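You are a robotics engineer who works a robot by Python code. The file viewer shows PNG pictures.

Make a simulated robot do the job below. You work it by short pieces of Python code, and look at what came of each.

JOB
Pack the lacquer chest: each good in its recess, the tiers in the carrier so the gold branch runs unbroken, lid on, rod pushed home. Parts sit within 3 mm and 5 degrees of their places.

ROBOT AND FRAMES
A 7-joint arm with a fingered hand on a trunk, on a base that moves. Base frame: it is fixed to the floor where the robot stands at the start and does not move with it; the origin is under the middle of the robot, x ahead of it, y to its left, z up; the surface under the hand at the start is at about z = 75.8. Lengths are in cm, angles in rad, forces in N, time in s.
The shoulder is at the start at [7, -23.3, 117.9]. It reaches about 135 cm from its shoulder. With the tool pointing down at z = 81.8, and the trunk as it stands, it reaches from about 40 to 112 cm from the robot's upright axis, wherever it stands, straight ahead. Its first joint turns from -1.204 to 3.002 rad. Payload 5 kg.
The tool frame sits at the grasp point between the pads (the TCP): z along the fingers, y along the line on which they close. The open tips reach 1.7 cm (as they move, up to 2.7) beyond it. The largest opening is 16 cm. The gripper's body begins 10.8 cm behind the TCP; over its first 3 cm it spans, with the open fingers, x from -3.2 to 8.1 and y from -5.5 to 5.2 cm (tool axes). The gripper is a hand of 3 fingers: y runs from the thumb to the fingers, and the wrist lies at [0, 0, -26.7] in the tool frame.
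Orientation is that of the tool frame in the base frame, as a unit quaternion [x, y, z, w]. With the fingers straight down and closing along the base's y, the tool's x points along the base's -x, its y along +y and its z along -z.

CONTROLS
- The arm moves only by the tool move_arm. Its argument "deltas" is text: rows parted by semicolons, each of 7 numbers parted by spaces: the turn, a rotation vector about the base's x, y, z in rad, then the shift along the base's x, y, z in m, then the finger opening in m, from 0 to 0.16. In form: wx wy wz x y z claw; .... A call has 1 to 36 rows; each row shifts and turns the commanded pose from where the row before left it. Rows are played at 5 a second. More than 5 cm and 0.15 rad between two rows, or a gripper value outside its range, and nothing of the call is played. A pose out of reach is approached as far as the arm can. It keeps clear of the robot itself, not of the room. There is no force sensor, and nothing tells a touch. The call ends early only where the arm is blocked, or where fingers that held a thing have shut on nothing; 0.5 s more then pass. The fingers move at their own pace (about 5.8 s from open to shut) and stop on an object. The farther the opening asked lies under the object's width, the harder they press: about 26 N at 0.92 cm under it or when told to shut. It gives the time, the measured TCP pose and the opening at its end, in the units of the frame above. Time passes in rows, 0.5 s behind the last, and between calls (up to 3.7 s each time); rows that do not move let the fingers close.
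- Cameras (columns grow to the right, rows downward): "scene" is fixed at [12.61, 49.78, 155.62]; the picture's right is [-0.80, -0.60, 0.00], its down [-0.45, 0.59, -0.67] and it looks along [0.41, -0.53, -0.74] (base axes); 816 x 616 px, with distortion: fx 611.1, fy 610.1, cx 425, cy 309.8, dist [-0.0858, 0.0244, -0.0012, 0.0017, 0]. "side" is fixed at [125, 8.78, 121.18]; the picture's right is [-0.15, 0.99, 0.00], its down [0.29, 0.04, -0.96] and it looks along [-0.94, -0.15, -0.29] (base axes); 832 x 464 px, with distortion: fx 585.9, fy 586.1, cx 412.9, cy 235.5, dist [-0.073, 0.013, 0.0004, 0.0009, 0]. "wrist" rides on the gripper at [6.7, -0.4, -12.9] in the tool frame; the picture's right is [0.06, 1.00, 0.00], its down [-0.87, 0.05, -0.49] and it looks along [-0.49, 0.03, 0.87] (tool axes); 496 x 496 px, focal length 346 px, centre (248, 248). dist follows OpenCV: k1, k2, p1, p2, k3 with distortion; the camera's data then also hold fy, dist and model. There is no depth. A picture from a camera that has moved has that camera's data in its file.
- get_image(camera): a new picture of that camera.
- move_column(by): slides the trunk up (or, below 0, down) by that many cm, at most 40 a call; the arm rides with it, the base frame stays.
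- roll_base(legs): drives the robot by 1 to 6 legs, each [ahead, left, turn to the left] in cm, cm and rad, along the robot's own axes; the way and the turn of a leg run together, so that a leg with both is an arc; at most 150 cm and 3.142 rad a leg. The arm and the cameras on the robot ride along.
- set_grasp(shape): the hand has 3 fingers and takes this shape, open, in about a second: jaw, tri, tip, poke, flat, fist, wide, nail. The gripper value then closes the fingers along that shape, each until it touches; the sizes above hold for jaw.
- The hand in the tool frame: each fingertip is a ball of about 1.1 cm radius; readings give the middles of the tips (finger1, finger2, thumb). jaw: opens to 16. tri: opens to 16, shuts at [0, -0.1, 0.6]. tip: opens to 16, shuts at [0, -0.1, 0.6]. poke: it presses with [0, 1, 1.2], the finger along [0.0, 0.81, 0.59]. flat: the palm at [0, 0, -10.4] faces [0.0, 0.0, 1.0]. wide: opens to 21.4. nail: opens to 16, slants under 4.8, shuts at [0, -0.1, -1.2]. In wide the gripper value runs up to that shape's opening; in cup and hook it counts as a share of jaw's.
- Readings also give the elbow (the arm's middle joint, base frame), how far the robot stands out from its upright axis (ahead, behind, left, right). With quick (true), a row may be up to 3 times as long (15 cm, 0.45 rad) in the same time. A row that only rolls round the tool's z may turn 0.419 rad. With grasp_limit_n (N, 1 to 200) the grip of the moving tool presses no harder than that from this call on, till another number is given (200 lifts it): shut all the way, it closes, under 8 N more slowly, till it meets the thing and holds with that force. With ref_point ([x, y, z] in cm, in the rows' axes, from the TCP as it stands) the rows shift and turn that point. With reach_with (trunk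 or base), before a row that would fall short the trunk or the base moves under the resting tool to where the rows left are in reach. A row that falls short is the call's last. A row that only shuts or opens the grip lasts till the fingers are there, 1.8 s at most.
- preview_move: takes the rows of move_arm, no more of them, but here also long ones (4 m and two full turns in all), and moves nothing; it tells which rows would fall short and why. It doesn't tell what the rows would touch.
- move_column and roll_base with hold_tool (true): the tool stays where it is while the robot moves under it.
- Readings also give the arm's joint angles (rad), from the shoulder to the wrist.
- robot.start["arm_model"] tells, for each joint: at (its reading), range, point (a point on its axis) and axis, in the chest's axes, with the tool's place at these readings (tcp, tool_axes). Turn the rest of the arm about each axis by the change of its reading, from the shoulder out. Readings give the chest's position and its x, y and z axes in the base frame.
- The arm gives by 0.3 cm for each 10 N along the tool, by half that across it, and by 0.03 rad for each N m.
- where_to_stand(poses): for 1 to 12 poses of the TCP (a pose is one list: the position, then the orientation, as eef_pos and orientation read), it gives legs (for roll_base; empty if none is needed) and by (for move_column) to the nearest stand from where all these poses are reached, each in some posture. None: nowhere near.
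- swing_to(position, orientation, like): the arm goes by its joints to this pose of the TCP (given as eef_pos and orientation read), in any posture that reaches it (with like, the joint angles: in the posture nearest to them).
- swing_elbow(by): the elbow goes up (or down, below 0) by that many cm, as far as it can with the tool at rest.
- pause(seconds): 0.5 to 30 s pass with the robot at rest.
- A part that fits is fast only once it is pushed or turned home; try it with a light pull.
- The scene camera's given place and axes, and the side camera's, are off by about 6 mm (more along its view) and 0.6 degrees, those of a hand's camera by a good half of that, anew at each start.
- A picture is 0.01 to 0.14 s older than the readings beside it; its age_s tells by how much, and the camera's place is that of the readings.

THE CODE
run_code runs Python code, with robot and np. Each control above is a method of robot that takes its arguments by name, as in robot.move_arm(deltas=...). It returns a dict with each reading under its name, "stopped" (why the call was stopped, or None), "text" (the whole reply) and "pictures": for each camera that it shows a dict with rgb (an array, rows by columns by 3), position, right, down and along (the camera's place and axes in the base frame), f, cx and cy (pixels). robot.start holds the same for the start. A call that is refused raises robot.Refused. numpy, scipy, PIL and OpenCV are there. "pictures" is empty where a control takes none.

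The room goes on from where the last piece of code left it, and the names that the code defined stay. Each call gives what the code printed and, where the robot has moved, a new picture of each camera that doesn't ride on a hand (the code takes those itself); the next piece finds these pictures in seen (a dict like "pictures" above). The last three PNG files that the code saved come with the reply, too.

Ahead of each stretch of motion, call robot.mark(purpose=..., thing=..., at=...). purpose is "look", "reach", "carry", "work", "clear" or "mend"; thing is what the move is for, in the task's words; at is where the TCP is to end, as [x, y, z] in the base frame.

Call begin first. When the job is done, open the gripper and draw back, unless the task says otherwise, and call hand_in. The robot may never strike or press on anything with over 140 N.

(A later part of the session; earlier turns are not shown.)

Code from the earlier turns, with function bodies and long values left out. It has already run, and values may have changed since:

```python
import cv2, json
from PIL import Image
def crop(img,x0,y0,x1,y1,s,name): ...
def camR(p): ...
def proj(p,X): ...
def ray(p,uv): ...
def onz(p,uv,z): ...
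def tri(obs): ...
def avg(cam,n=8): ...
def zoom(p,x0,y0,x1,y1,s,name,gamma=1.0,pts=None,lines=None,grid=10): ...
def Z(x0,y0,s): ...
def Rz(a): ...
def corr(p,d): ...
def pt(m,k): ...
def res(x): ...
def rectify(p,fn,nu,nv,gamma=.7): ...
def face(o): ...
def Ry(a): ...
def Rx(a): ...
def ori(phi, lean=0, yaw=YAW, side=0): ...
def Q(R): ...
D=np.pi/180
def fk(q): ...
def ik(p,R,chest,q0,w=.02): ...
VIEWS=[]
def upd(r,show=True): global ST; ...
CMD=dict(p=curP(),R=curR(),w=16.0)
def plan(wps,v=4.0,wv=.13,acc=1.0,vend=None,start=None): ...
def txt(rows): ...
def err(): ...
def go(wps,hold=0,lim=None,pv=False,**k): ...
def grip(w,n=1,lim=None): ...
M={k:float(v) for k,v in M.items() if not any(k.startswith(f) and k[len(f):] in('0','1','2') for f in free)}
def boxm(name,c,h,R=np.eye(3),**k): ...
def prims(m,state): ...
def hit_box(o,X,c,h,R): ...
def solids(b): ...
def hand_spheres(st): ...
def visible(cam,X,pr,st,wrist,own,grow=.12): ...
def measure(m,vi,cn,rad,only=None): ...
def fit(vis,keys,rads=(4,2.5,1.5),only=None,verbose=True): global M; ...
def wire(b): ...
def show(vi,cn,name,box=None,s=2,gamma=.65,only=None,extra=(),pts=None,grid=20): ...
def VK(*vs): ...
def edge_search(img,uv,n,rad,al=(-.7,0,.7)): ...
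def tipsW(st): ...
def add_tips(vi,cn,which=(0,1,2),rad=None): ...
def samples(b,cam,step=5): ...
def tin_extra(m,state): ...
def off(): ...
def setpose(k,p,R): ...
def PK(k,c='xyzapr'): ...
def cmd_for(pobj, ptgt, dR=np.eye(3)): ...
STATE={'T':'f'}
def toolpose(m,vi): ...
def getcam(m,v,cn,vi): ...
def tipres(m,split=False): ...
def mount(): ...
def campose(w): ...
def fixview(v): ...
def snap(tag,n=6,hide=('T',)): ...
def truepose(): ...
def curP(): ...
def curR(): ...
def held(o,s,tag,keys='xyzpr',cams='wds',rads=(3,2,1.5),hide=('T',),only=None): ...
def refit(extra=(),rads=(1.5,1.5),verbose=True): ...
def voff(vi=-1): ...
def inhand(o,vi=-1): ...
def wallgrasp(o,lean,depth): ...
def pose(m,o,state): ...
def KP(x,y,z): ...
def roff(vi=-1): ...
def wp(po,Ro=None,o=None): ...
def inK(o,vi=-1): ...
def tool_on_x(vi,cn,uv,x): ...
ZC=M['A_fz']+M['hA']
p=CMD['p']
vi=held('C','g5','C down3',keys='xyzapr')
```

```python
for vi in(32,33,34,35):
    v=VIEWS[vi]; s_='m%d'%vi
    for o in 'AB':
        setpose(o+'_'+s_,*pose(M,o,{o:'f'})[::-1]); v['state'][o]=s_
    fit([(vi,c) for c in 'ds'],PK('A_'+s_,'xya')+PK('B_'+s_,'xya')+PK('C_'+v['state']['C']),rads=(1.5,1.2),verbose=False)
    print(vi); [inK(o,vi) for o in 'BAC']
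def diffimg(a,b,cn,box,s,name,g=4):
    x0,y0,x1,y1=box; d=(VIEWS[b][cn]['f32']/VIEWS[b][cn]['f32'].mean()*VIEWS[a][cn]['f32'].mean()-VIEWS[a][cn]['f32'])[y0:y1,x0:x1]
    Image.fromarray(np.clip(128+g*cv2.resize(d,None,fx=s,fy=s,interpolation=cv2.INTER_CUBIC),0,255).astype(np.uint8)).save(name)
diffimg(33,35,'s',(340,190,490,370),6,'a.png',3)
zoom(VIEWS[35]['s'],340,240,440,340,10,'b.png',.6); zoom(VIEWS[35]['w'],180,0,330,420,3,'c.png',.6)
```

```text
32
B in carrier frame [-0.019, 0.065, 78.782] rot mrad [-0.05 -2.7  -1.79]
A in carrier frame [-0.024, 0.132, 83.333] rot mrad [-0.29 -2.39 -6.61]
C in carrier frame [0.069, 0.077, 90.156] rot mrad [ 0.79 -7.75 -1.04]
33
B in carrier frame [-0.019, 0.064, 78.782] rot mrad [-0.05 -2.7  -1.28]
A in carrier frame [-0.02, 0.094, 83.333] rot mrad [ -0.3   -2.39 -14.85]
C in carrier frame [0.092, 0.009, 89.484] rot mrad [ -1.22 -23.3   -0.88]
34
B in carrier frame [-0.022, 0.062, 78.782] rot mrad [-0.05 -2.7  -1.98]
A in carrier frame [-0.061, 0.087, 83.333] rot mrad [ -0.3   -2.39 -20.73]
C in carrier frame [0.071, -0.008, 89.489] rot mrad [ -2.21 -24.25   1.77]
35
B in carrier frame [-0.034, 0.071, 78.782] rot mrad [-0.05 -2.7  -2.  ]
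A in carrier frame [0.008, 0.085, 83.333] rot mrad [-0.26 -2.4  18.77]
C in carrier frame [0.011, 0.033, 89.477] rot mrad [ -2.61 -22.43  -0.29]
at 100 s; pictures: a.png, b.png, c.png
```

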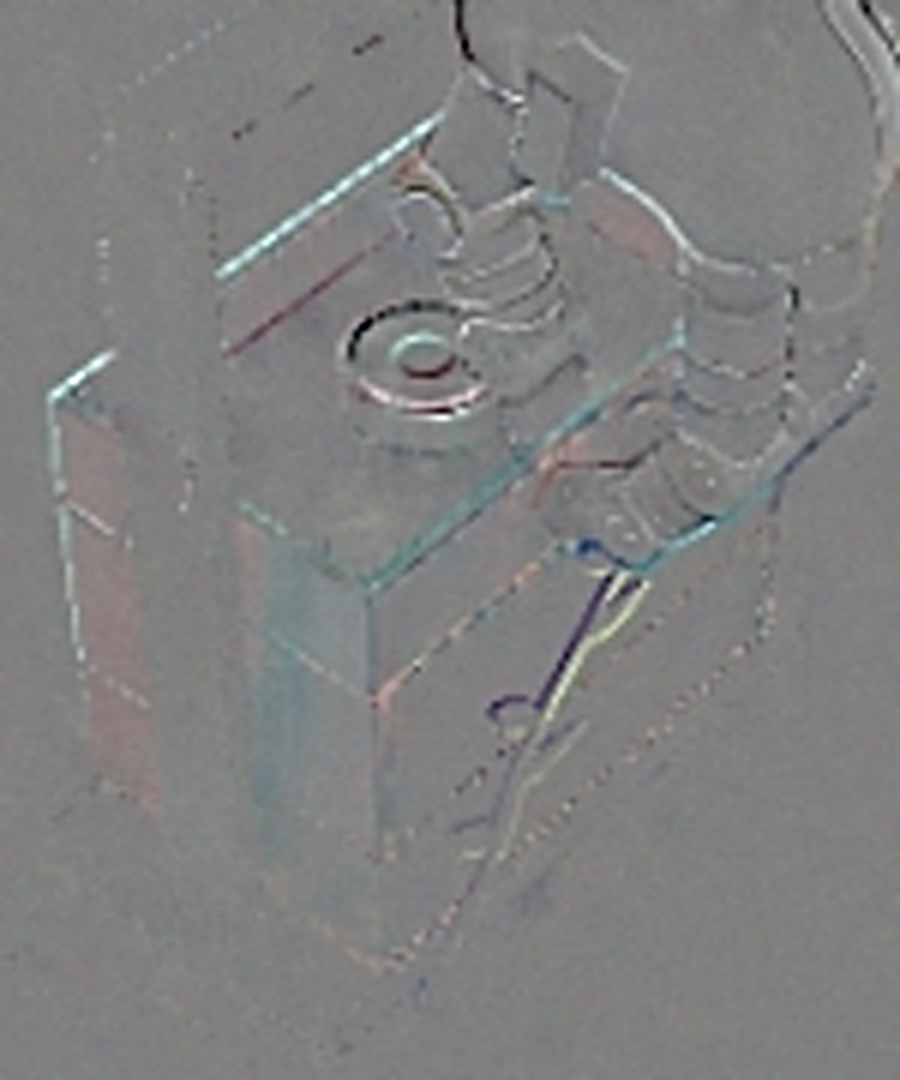

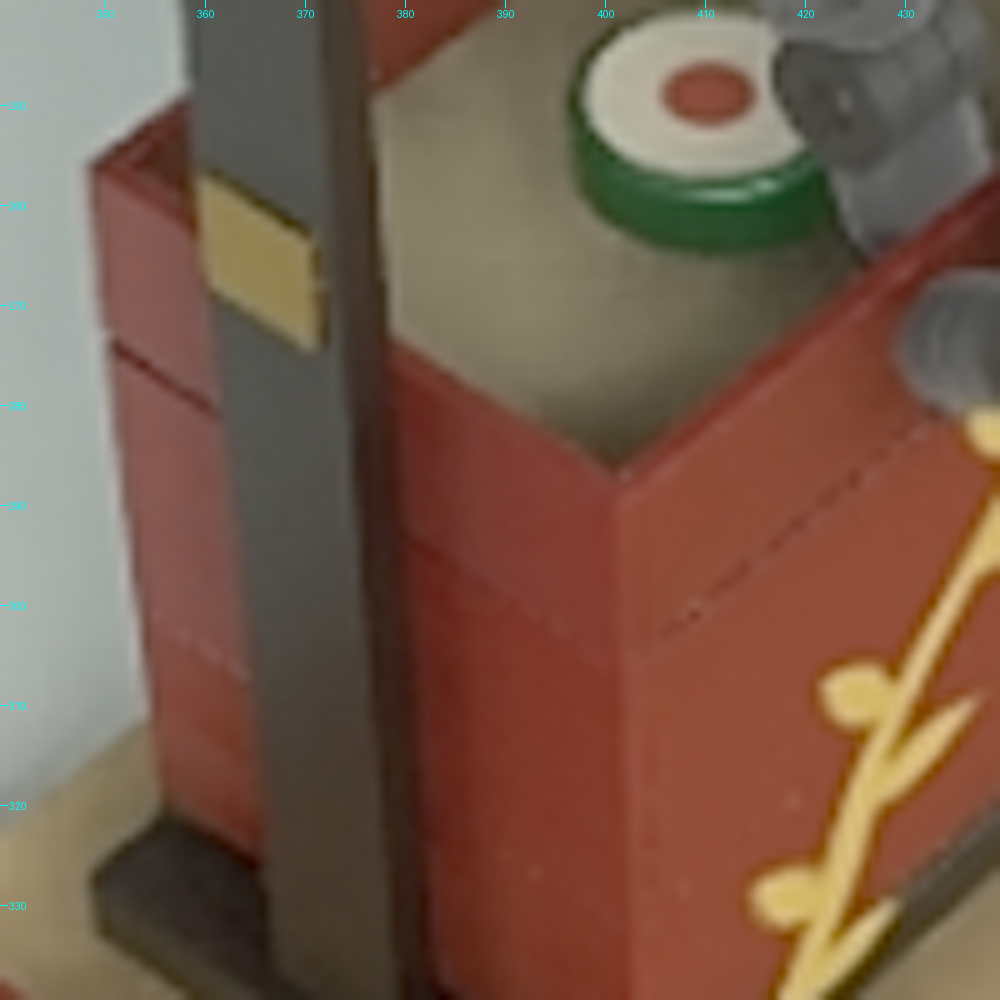

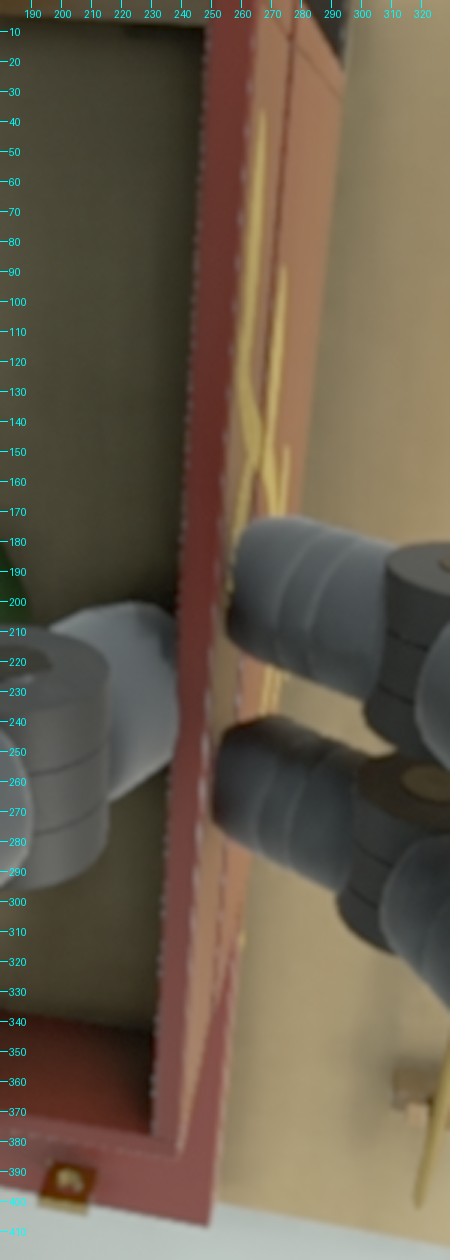

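```python
robot.mark(purpose='mend',thing='top tier, foot caught on the far rim',at=[51.9,-5.7,92.7])
HP,HR=inhand('C'); p=CMD['p']
go([(p+[0,0,.5],None)],v=.4,acc=.2)
vi=held('C','g6','C up',keys='xyzapr'); inK('C'); print(voff(),inhand('C')[0],ZC)
zoom(VIEWS[vi]['d'],285,240,485,400,6,'b.png',.5); diffimg(32,vi,'s',(340,190,490,370),6,'a.png',3); diffimg(32,vi,'d',(285,240,485,430),5,'c.png',3)
```

```text
stopped None | t 101.0 pos [51.9, -5.72, 93.33] q [-0.681, 0.728, -0.064, 0.058] w 0.14 tips [[1.46, 1.04, 0.54], [-1.46, 1.06, 0.59], [-0.03, -1.24, 0.41]] 
  J [1.85, 0.426, -2.033, 1.976, -1.164, -0.077, 0.012] elbow [37.81, -43.26, 145.83] chest [-19.33, -0.47, 132.78]
  meas-cmd [ 0.01 -0.2   0.21] rot mrad [-1.8  -4.3  -0.17]
view 36 true-cmd [ 0.01 -0.2   0.21] [-1.8  -4.3  -0.17]
pred [57.297, -6.174, 90.058, -0.06, -0.019, -0.003]
[(36, 'w', 174, 0.47), (36, 'd', 445, 0.24), (36, 's', 304, 0.12)]
C_g6x 57.238(0.013), C_g6y -6.012(0.012), C_g6z 89.790(0.008), C_g6a -0.058(0.002), C_g6p -0.004(0.002), C_g6r -0.001(0.002)
C in carrier frame [-0.173, 0.096, 89.79] rot mrad [-0.73 -3.81 -0.35]
[ 0.01 -0.05  0.  ] [ 0.02 -4.67  4.09] 89.32179852043181
at 101 s; pictures: scene, side, b.png, a.png, c.png
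```

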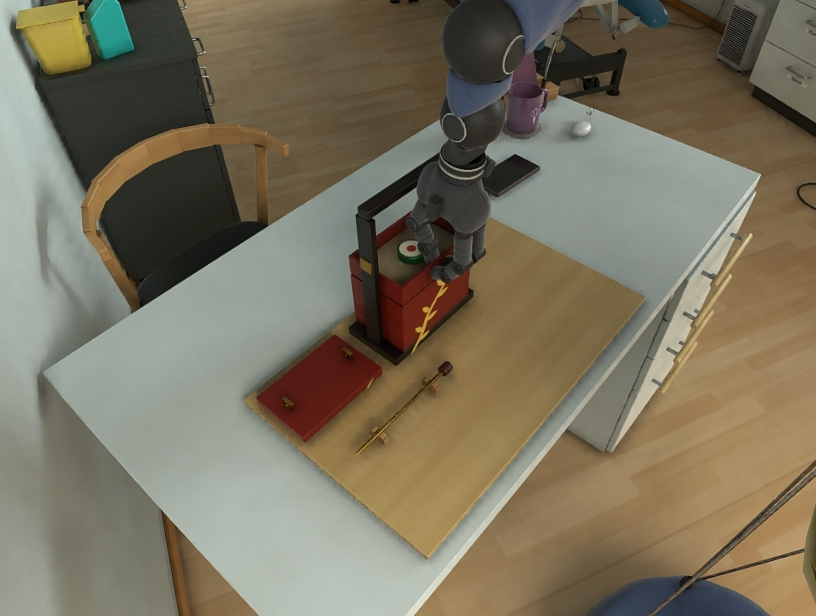

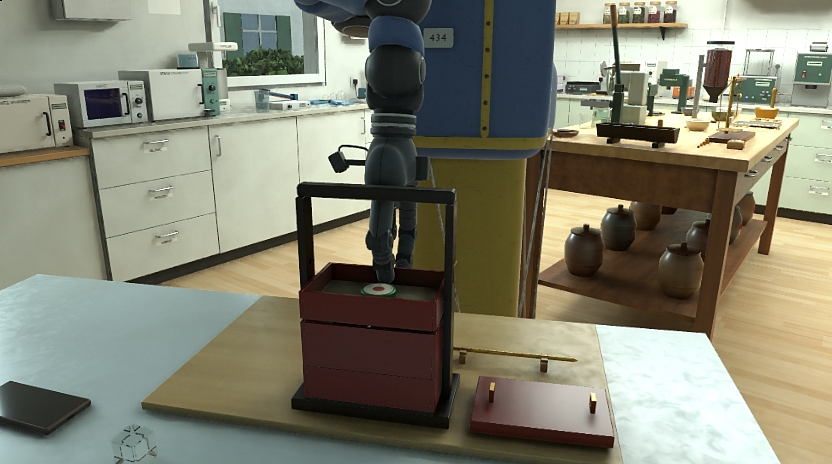

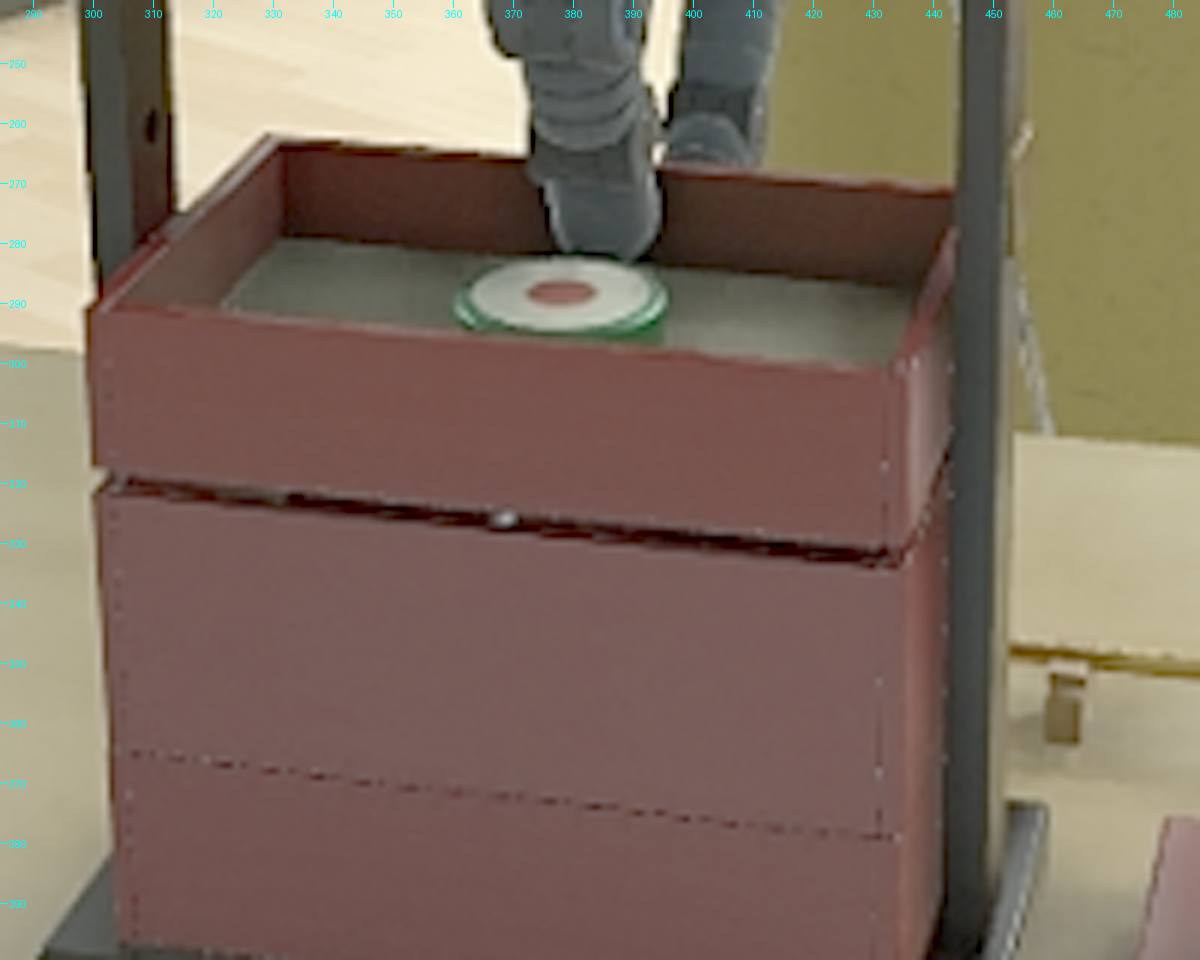

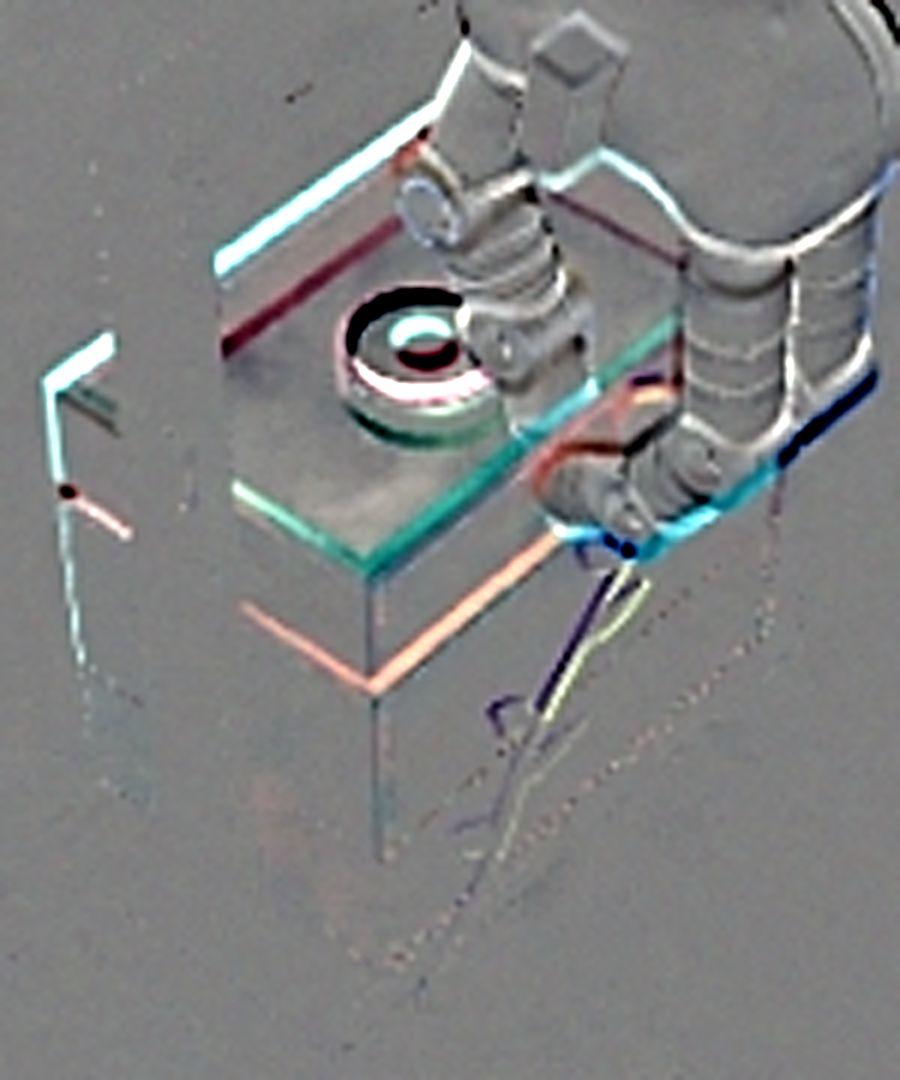

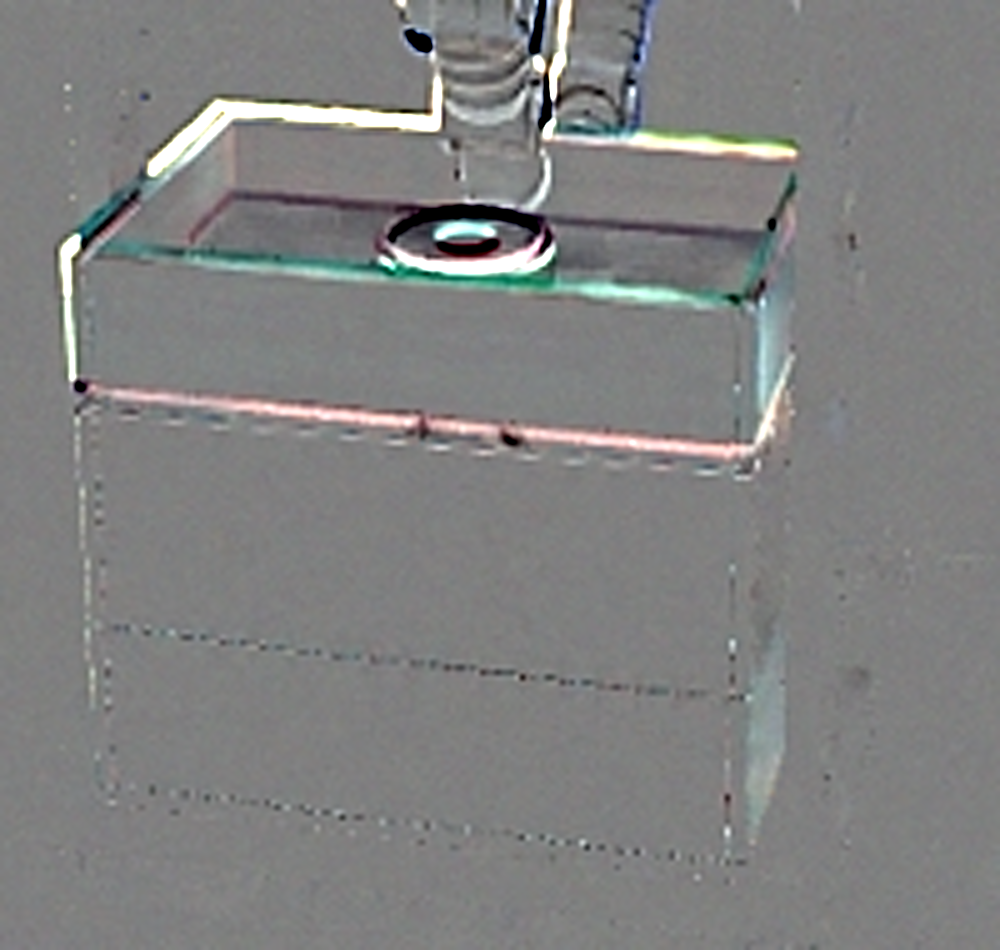

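```python
HP,HR=inhand('C'); p=CMD['p']
go([(p+[.04,0,-.52],None)],v=.3,acc=.15)
vi=held('C','g7','C down4',keys='xyzapr'); inK('C'); print(voff(),inhand('C')[0],ZC)
zoom(VIEWS[vi]['d'],285,240,485,400,6,'a.png',.5); zoom(VIEWS[vi]['s'],340,240,440,340,10,'b.png',.6); zoom(VIEWS[vi]['w'],180,0,330,420,3,'c.png',.6)
```

```text
stopped None | t 102.3 pos [51.87, -5.82, 92.72] q [-0.681, 0.728, -0.064, 0.058] w 0.14 tips [[1.46, 1.04, 0.54], [-1.46, 1.06, 0.59], [-0.03, -1.24, 0.41]] 
  J [1.852, 0.424, -2.046, 1.974, -1.152, -0.077, 0.01] elbow [37.9, -43.16, 145.87] chest [-19.39, -0.29, 132.83]
  meas-cmd [-0.02 -0.38  0.15] rot mrad [-2.52 -4.   -0.26]
view 37 true-cmd [-0.02 -0.38  0.15] [-2.52 -4.   -0.26]
pred [57.241, -6.365, 89.422, -0.061, -0.004, -0.004]
[(37, 'w', 174, 0.53), (37, 'd', 436, 0.22), (37, 's', 294, 0.11)]
C_g7x 57.288(0.013), C_g7y -6.075(0.012), C_g7z 89.406(0.008), C_g7a -0.058(0.002), C_g7p -0.006(0.002), C_g7r -0.002(0.002)
C in carrier frame [-0.119, 0.037, 89.406] rot mrad [-2.02 -5.73 -0.14]
[ 0.02 -0.11  0.14] [ 0.01 -4.67  4.09] 89.32179852043181
at 102 s; pictures: scene, side, a.png, b.png, c.png
```

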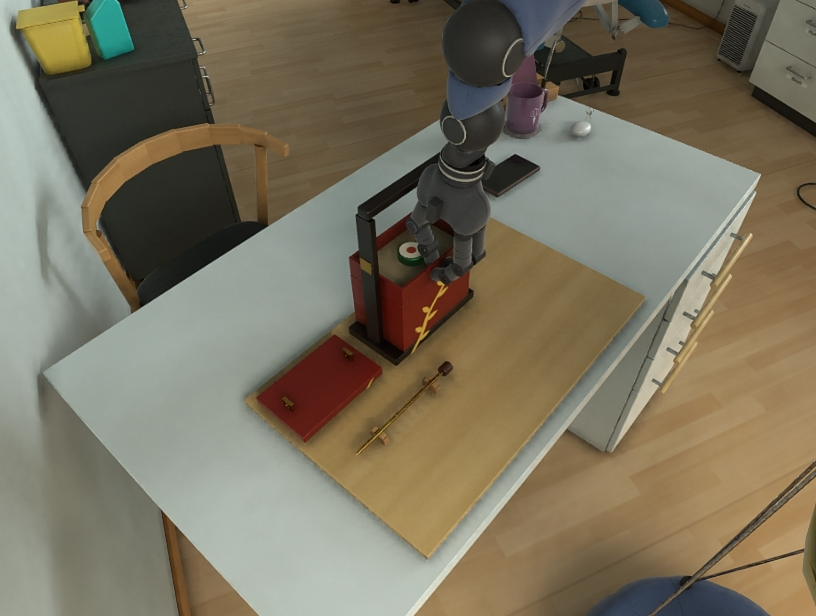

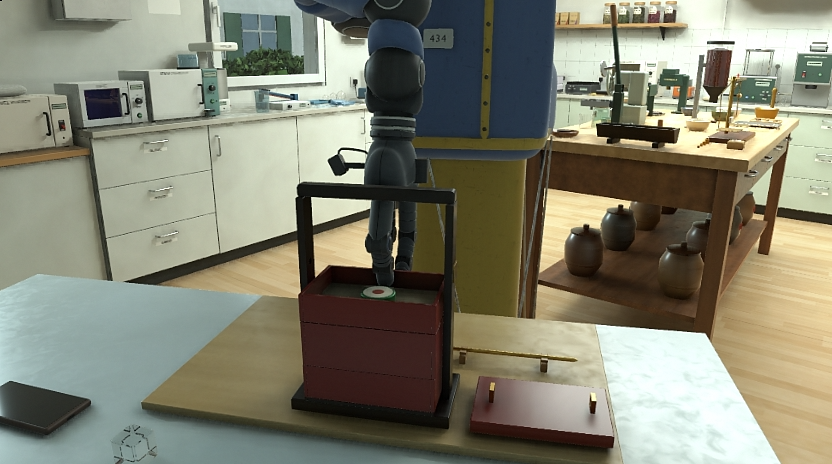

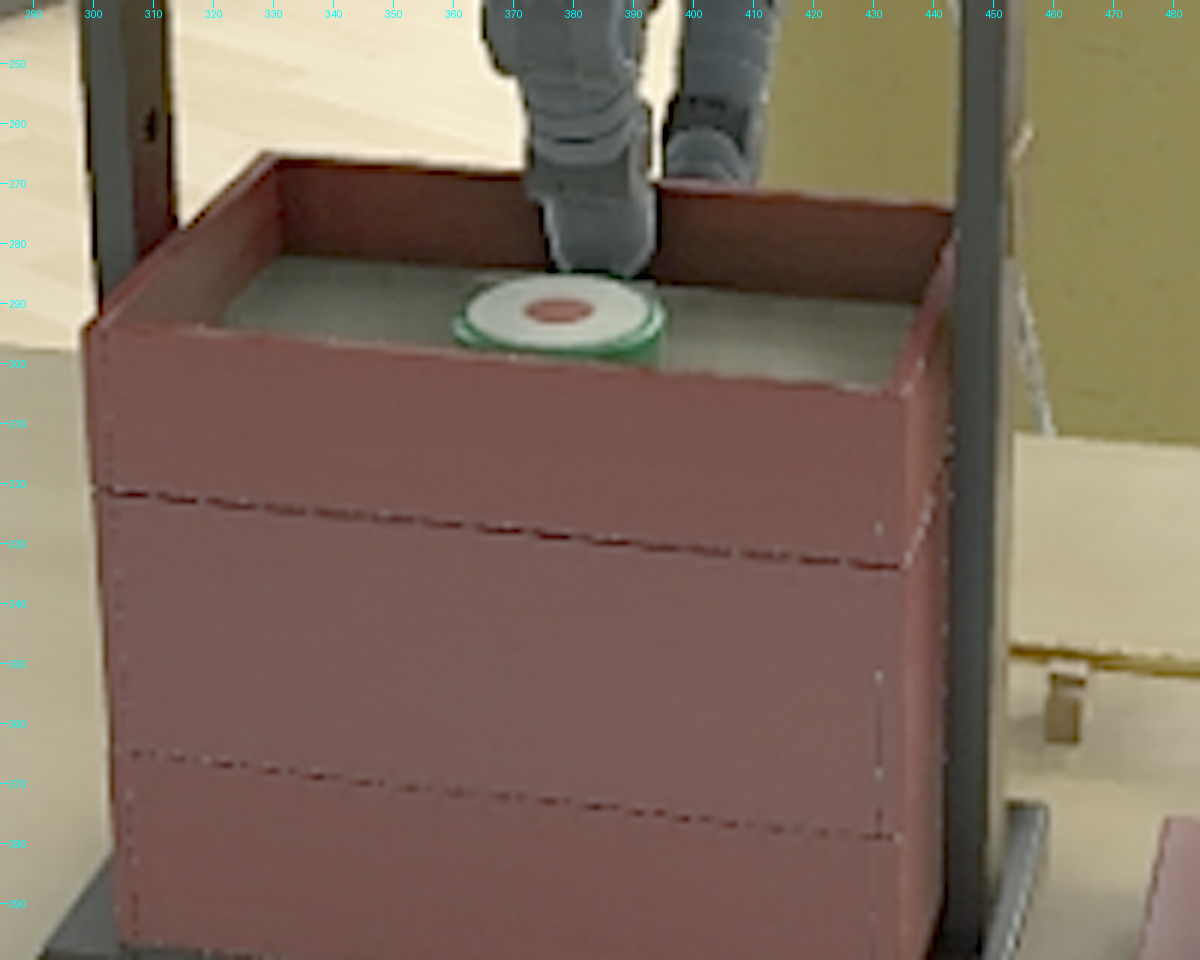

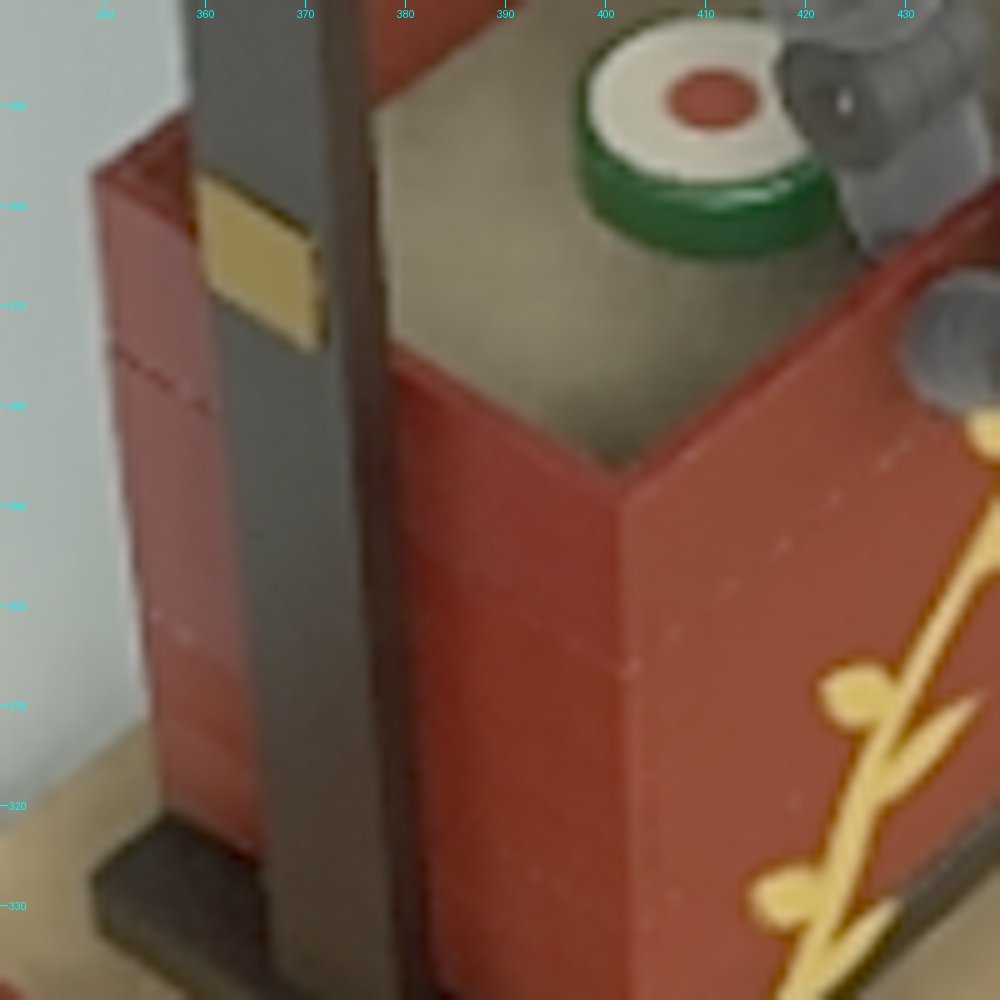

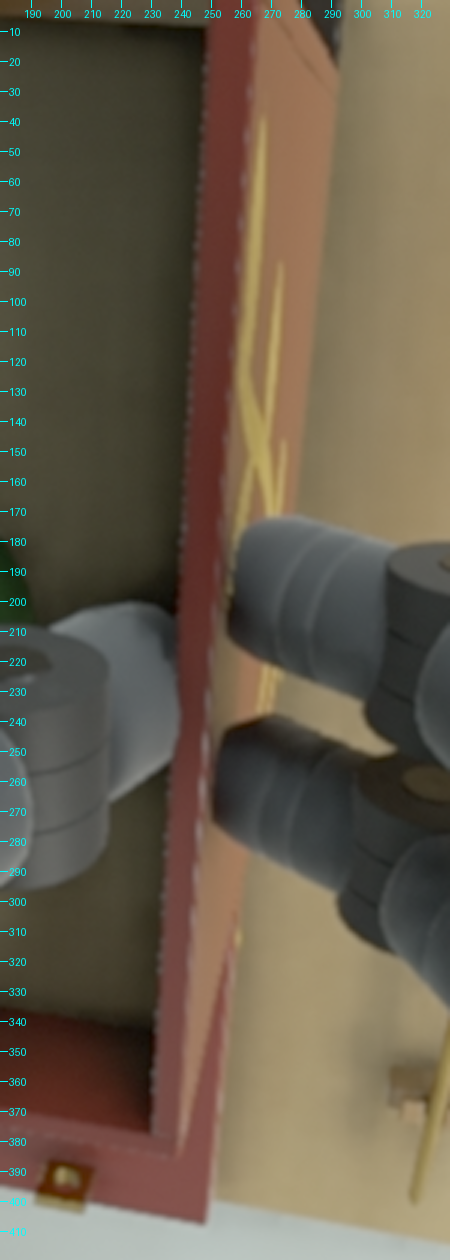

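```python
robot.mark(purpose='clear',thing='top tier',at=[51.5,-5.8,95.6])
grip(1.3)
p=CMD['p']
Wp=[(p+[-.1,0,1.0],ori(90*D,17*D)),(p+[-.3,0,3.0],ori(90*D,21*D)),([47,-4,96.5],ori(80*D,18*D)),([45,9,94],ori(8*D,9*D))]
go(Wp,pv=True,v=3,acc=.7)
robot.mark(purpose='reach',thing='lid',at=[55.,15.6,79.])
go(Wp,v=3,acc=.7)
r=upd(robot.set_grasp(shape='wide')); CMD['w']=21.4; print(r['text'])
STATE['C']='f'; setpose('C_f',*pose(M,'C',{'C':'g7'})[::-1]); M['A_fx']-=.06
v=snap('wide'); vi=len(VIEWS)-1; fit([(vi,c) for c in 'wds'],VK(vi)+PK('C_f'),rads=(3,2,1.5)); inK('C'); show(-1,'w','c.png')
zoom(v['d'],285,160,585,420,4,'a.png',.5)
```

```text
stopped None | t 103.5 pos [51.83, -5.79, 92.69] q [-0.681, 0.728, -0.063, 0.058] w 1.29 tips [[1.48, 1.72, 0.58], [-1.5, 1.72, 0.6], [0.0, -1.78, 0.5]] 
  J [1.852, 0.424, -2.046, 1.974, -1.152, -0.077, 0.01] elbow [37.9, -43.16, 145.87] chest [-19.39, -0.29, 132.83]
  meas-cmd [-0.07 -0.34  0.12] rot mrad [-1.61 -2.9  -0.12]
18 every row is in reach
fingertips at the last pose, as now bent (base frame): [[43.4, 10.5, 93.3], [46.4, 10.8, 93.8], [45.2, 7.1, 93.7]]
stopped None | t 107.6 pos [45.07, 8.96, 94.28] q [-0.04, 0.996, -0.009, 0.078] w 1.35 tips [[1.48, 1.72, 0.58], [-1.5, 1.72, 0.6], [0.0, -1.78, 0.5]] 
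  J [1.824, 0.185, -1.93, 1.972, -1.234, -0.044, 1.686] elbow [41.59, -30.0, 145.47] chest [-19.28, -0.27, 132.93]
  meas-cmd [0.05 0.11 0.21] rot mrad [-0.08  0.74 -0.08]
stopped None | t 108.5 pos [45.08, 8.94, 94.27] q [-0.04, 0.996, -0.009, 0.078] w 17.08 tips [[1.47, 11.39, -0.77], [-1.52, 11.62, -0.94], [-0.05, -11.33, -1.06]] 
  J [1.824, 0.185, -1.93, 1.972, -1.234, -0.044, 1.686] elbow [41.59, -30.0, 145.47] chest [-19.27, -0.3, 132.93]
clock: 108.5
eef_pos: [45.08, 8.94, 94.27]
orientation: [-0.04, 0.996, -0.009, 0.078]
width: 17.08
shape: wide
fingertips: [[1.47, 11.39, -0.77], [-1.52, 11.62, -0.94], [-0.05, -11.33, -1.06]]
joint angles: [1.824, 0.185, -1.93, 1.972, -1.234, -0.044, 1.686]
elbow: [41.59, -30.0, 145.47]
trunk travel left (down, up): [-71.9, 22.1]
robot x, y, heading: [-20.38, -0.22, 0.002]
stands out: [69.8, 28.0, 28.0, 39.1]
chest position: [-19.27, -0.3, 132.93]
chest axes: [[1.0, 0.0031, -0.0048], [-0.003, 1.0, 0.0018], [0.0048, -0.0018, 1.0]]
view 38 true-cmd [0.06 0.09 0.2 ] [0.42 0.82 0.55]
[(38, 'w', 255, 0.36), (38, 'd', 429, 0.2), (38, 's', 152, 0.11)]
C_fx 57.286(0.021), C_fy -6.083(0.012), C_fz 89.375(0.011), C_fa -0.060(0.003), C_fp -0.001(0.003), C_fr -0.001(0.002)
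C in carrier frame [-0.121, 0.029, 89.375] rot mrad [-0.91 -1.01 -2.6 ]
at 109 s; pictures: scene, side, c.png, a.png
```

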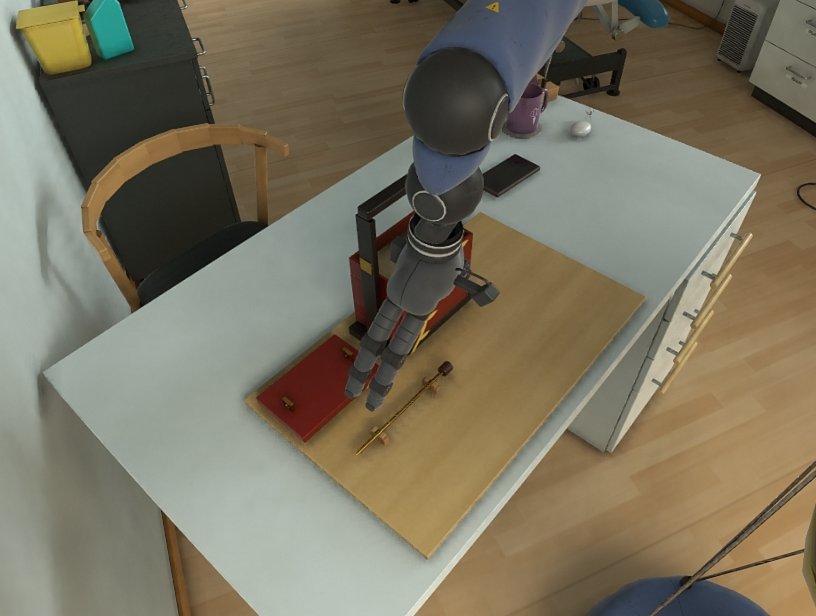

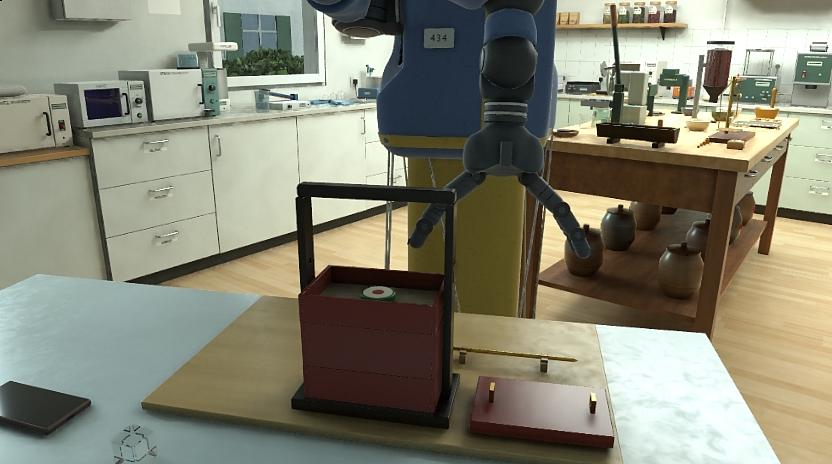

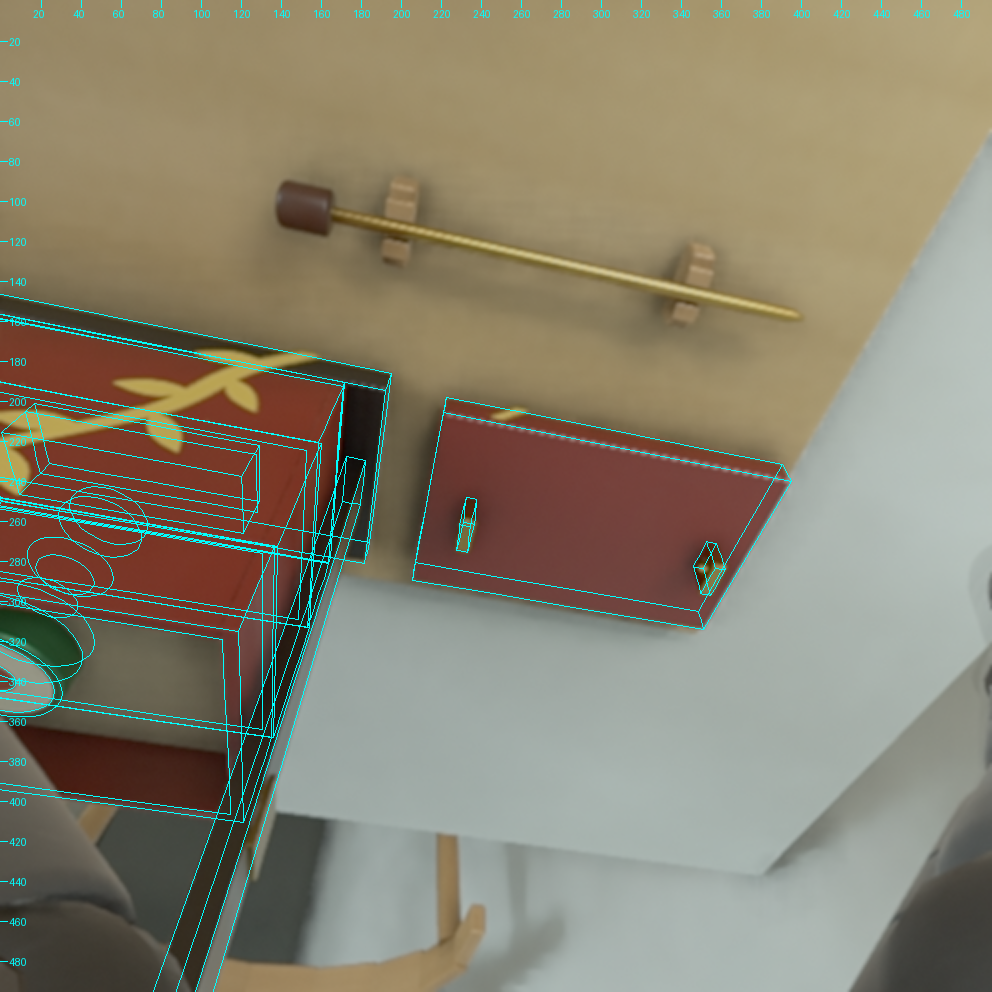

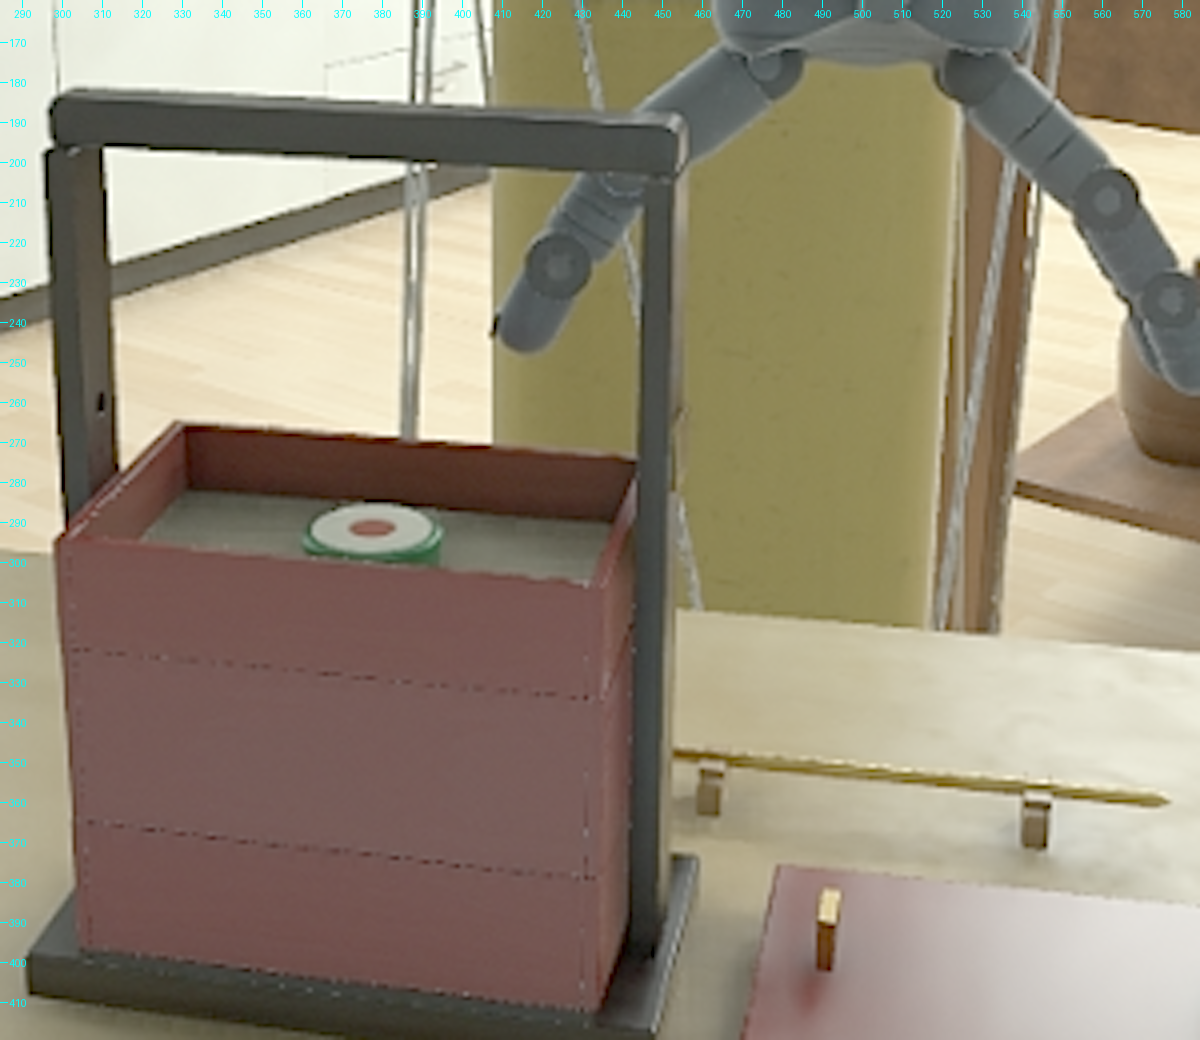

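```python
def LP(x,y,z): return Rz(M['La'])@[x,y,0]+[M['Lx'],M['Ly'],M['zb']+z]
R=ori(0,8*D,M['La']); OFFS=np.array([-.02,0,.15]); c_=LP(-4.1,.3,4.6)-OFFS
Wp=[([48.5,15.3,90],ori(2*D,8*D),17.8),(c_+[-.3,0,2.5],R),(c_,R)]
go(Wp,pv=True,v=2.5,acc=.7,vend=.5)
go(Wp,v=2.5,acc=.7,vend=.5)
v=snap('lid over'); vi=len(VIEWS)-1; fit([(vi,c) for c in 'w'],VK(vi),rads=(3,2,1.5)); print(voff()); show(-1,'w','c.png',only='LK')
zoom(v['d'],430,220,650,440,5,'a.png',.5); zoom(v['s'],240,260,420,450,6,'b.png',.55)
```

```text
13 every row is in reach
fingertips at the last pose, as now bent (base frame): [[54.1, 27.6, 82.5], [57.0, 27.5, 82.9], [54.1, 4.0, 83.1]]
stopped None | t 111.8 pos [55.17, 15.77, 81.64] q [0.029, 0.997, -0.001, 0.068] w 17.93 tips [[1.53, 9.95, 0.13], [-1.51, 9.89, 0.14], [-0.06, -10.0, 0.05]] 
  J [1.649, 0.04, -2.014, 1.564, -1.133, -0.063, 1.587] elbow [43.58, -22.0, 135.81] chest [-19.35, -0.26, 132.69]
  meas-cmd [-0.02 -0.01  0.21] rot mrad [1.23 0.58 0.44]
view 39 true-cmd [-0.02 -0.01  0.21] [1.23 0.58 0.44]
[(39, 'w', 158, 0.17)]

[ 0.08 -0.17  0.21]
at 112 s; pictures: scene, side, c.png, a.png, b.png
```

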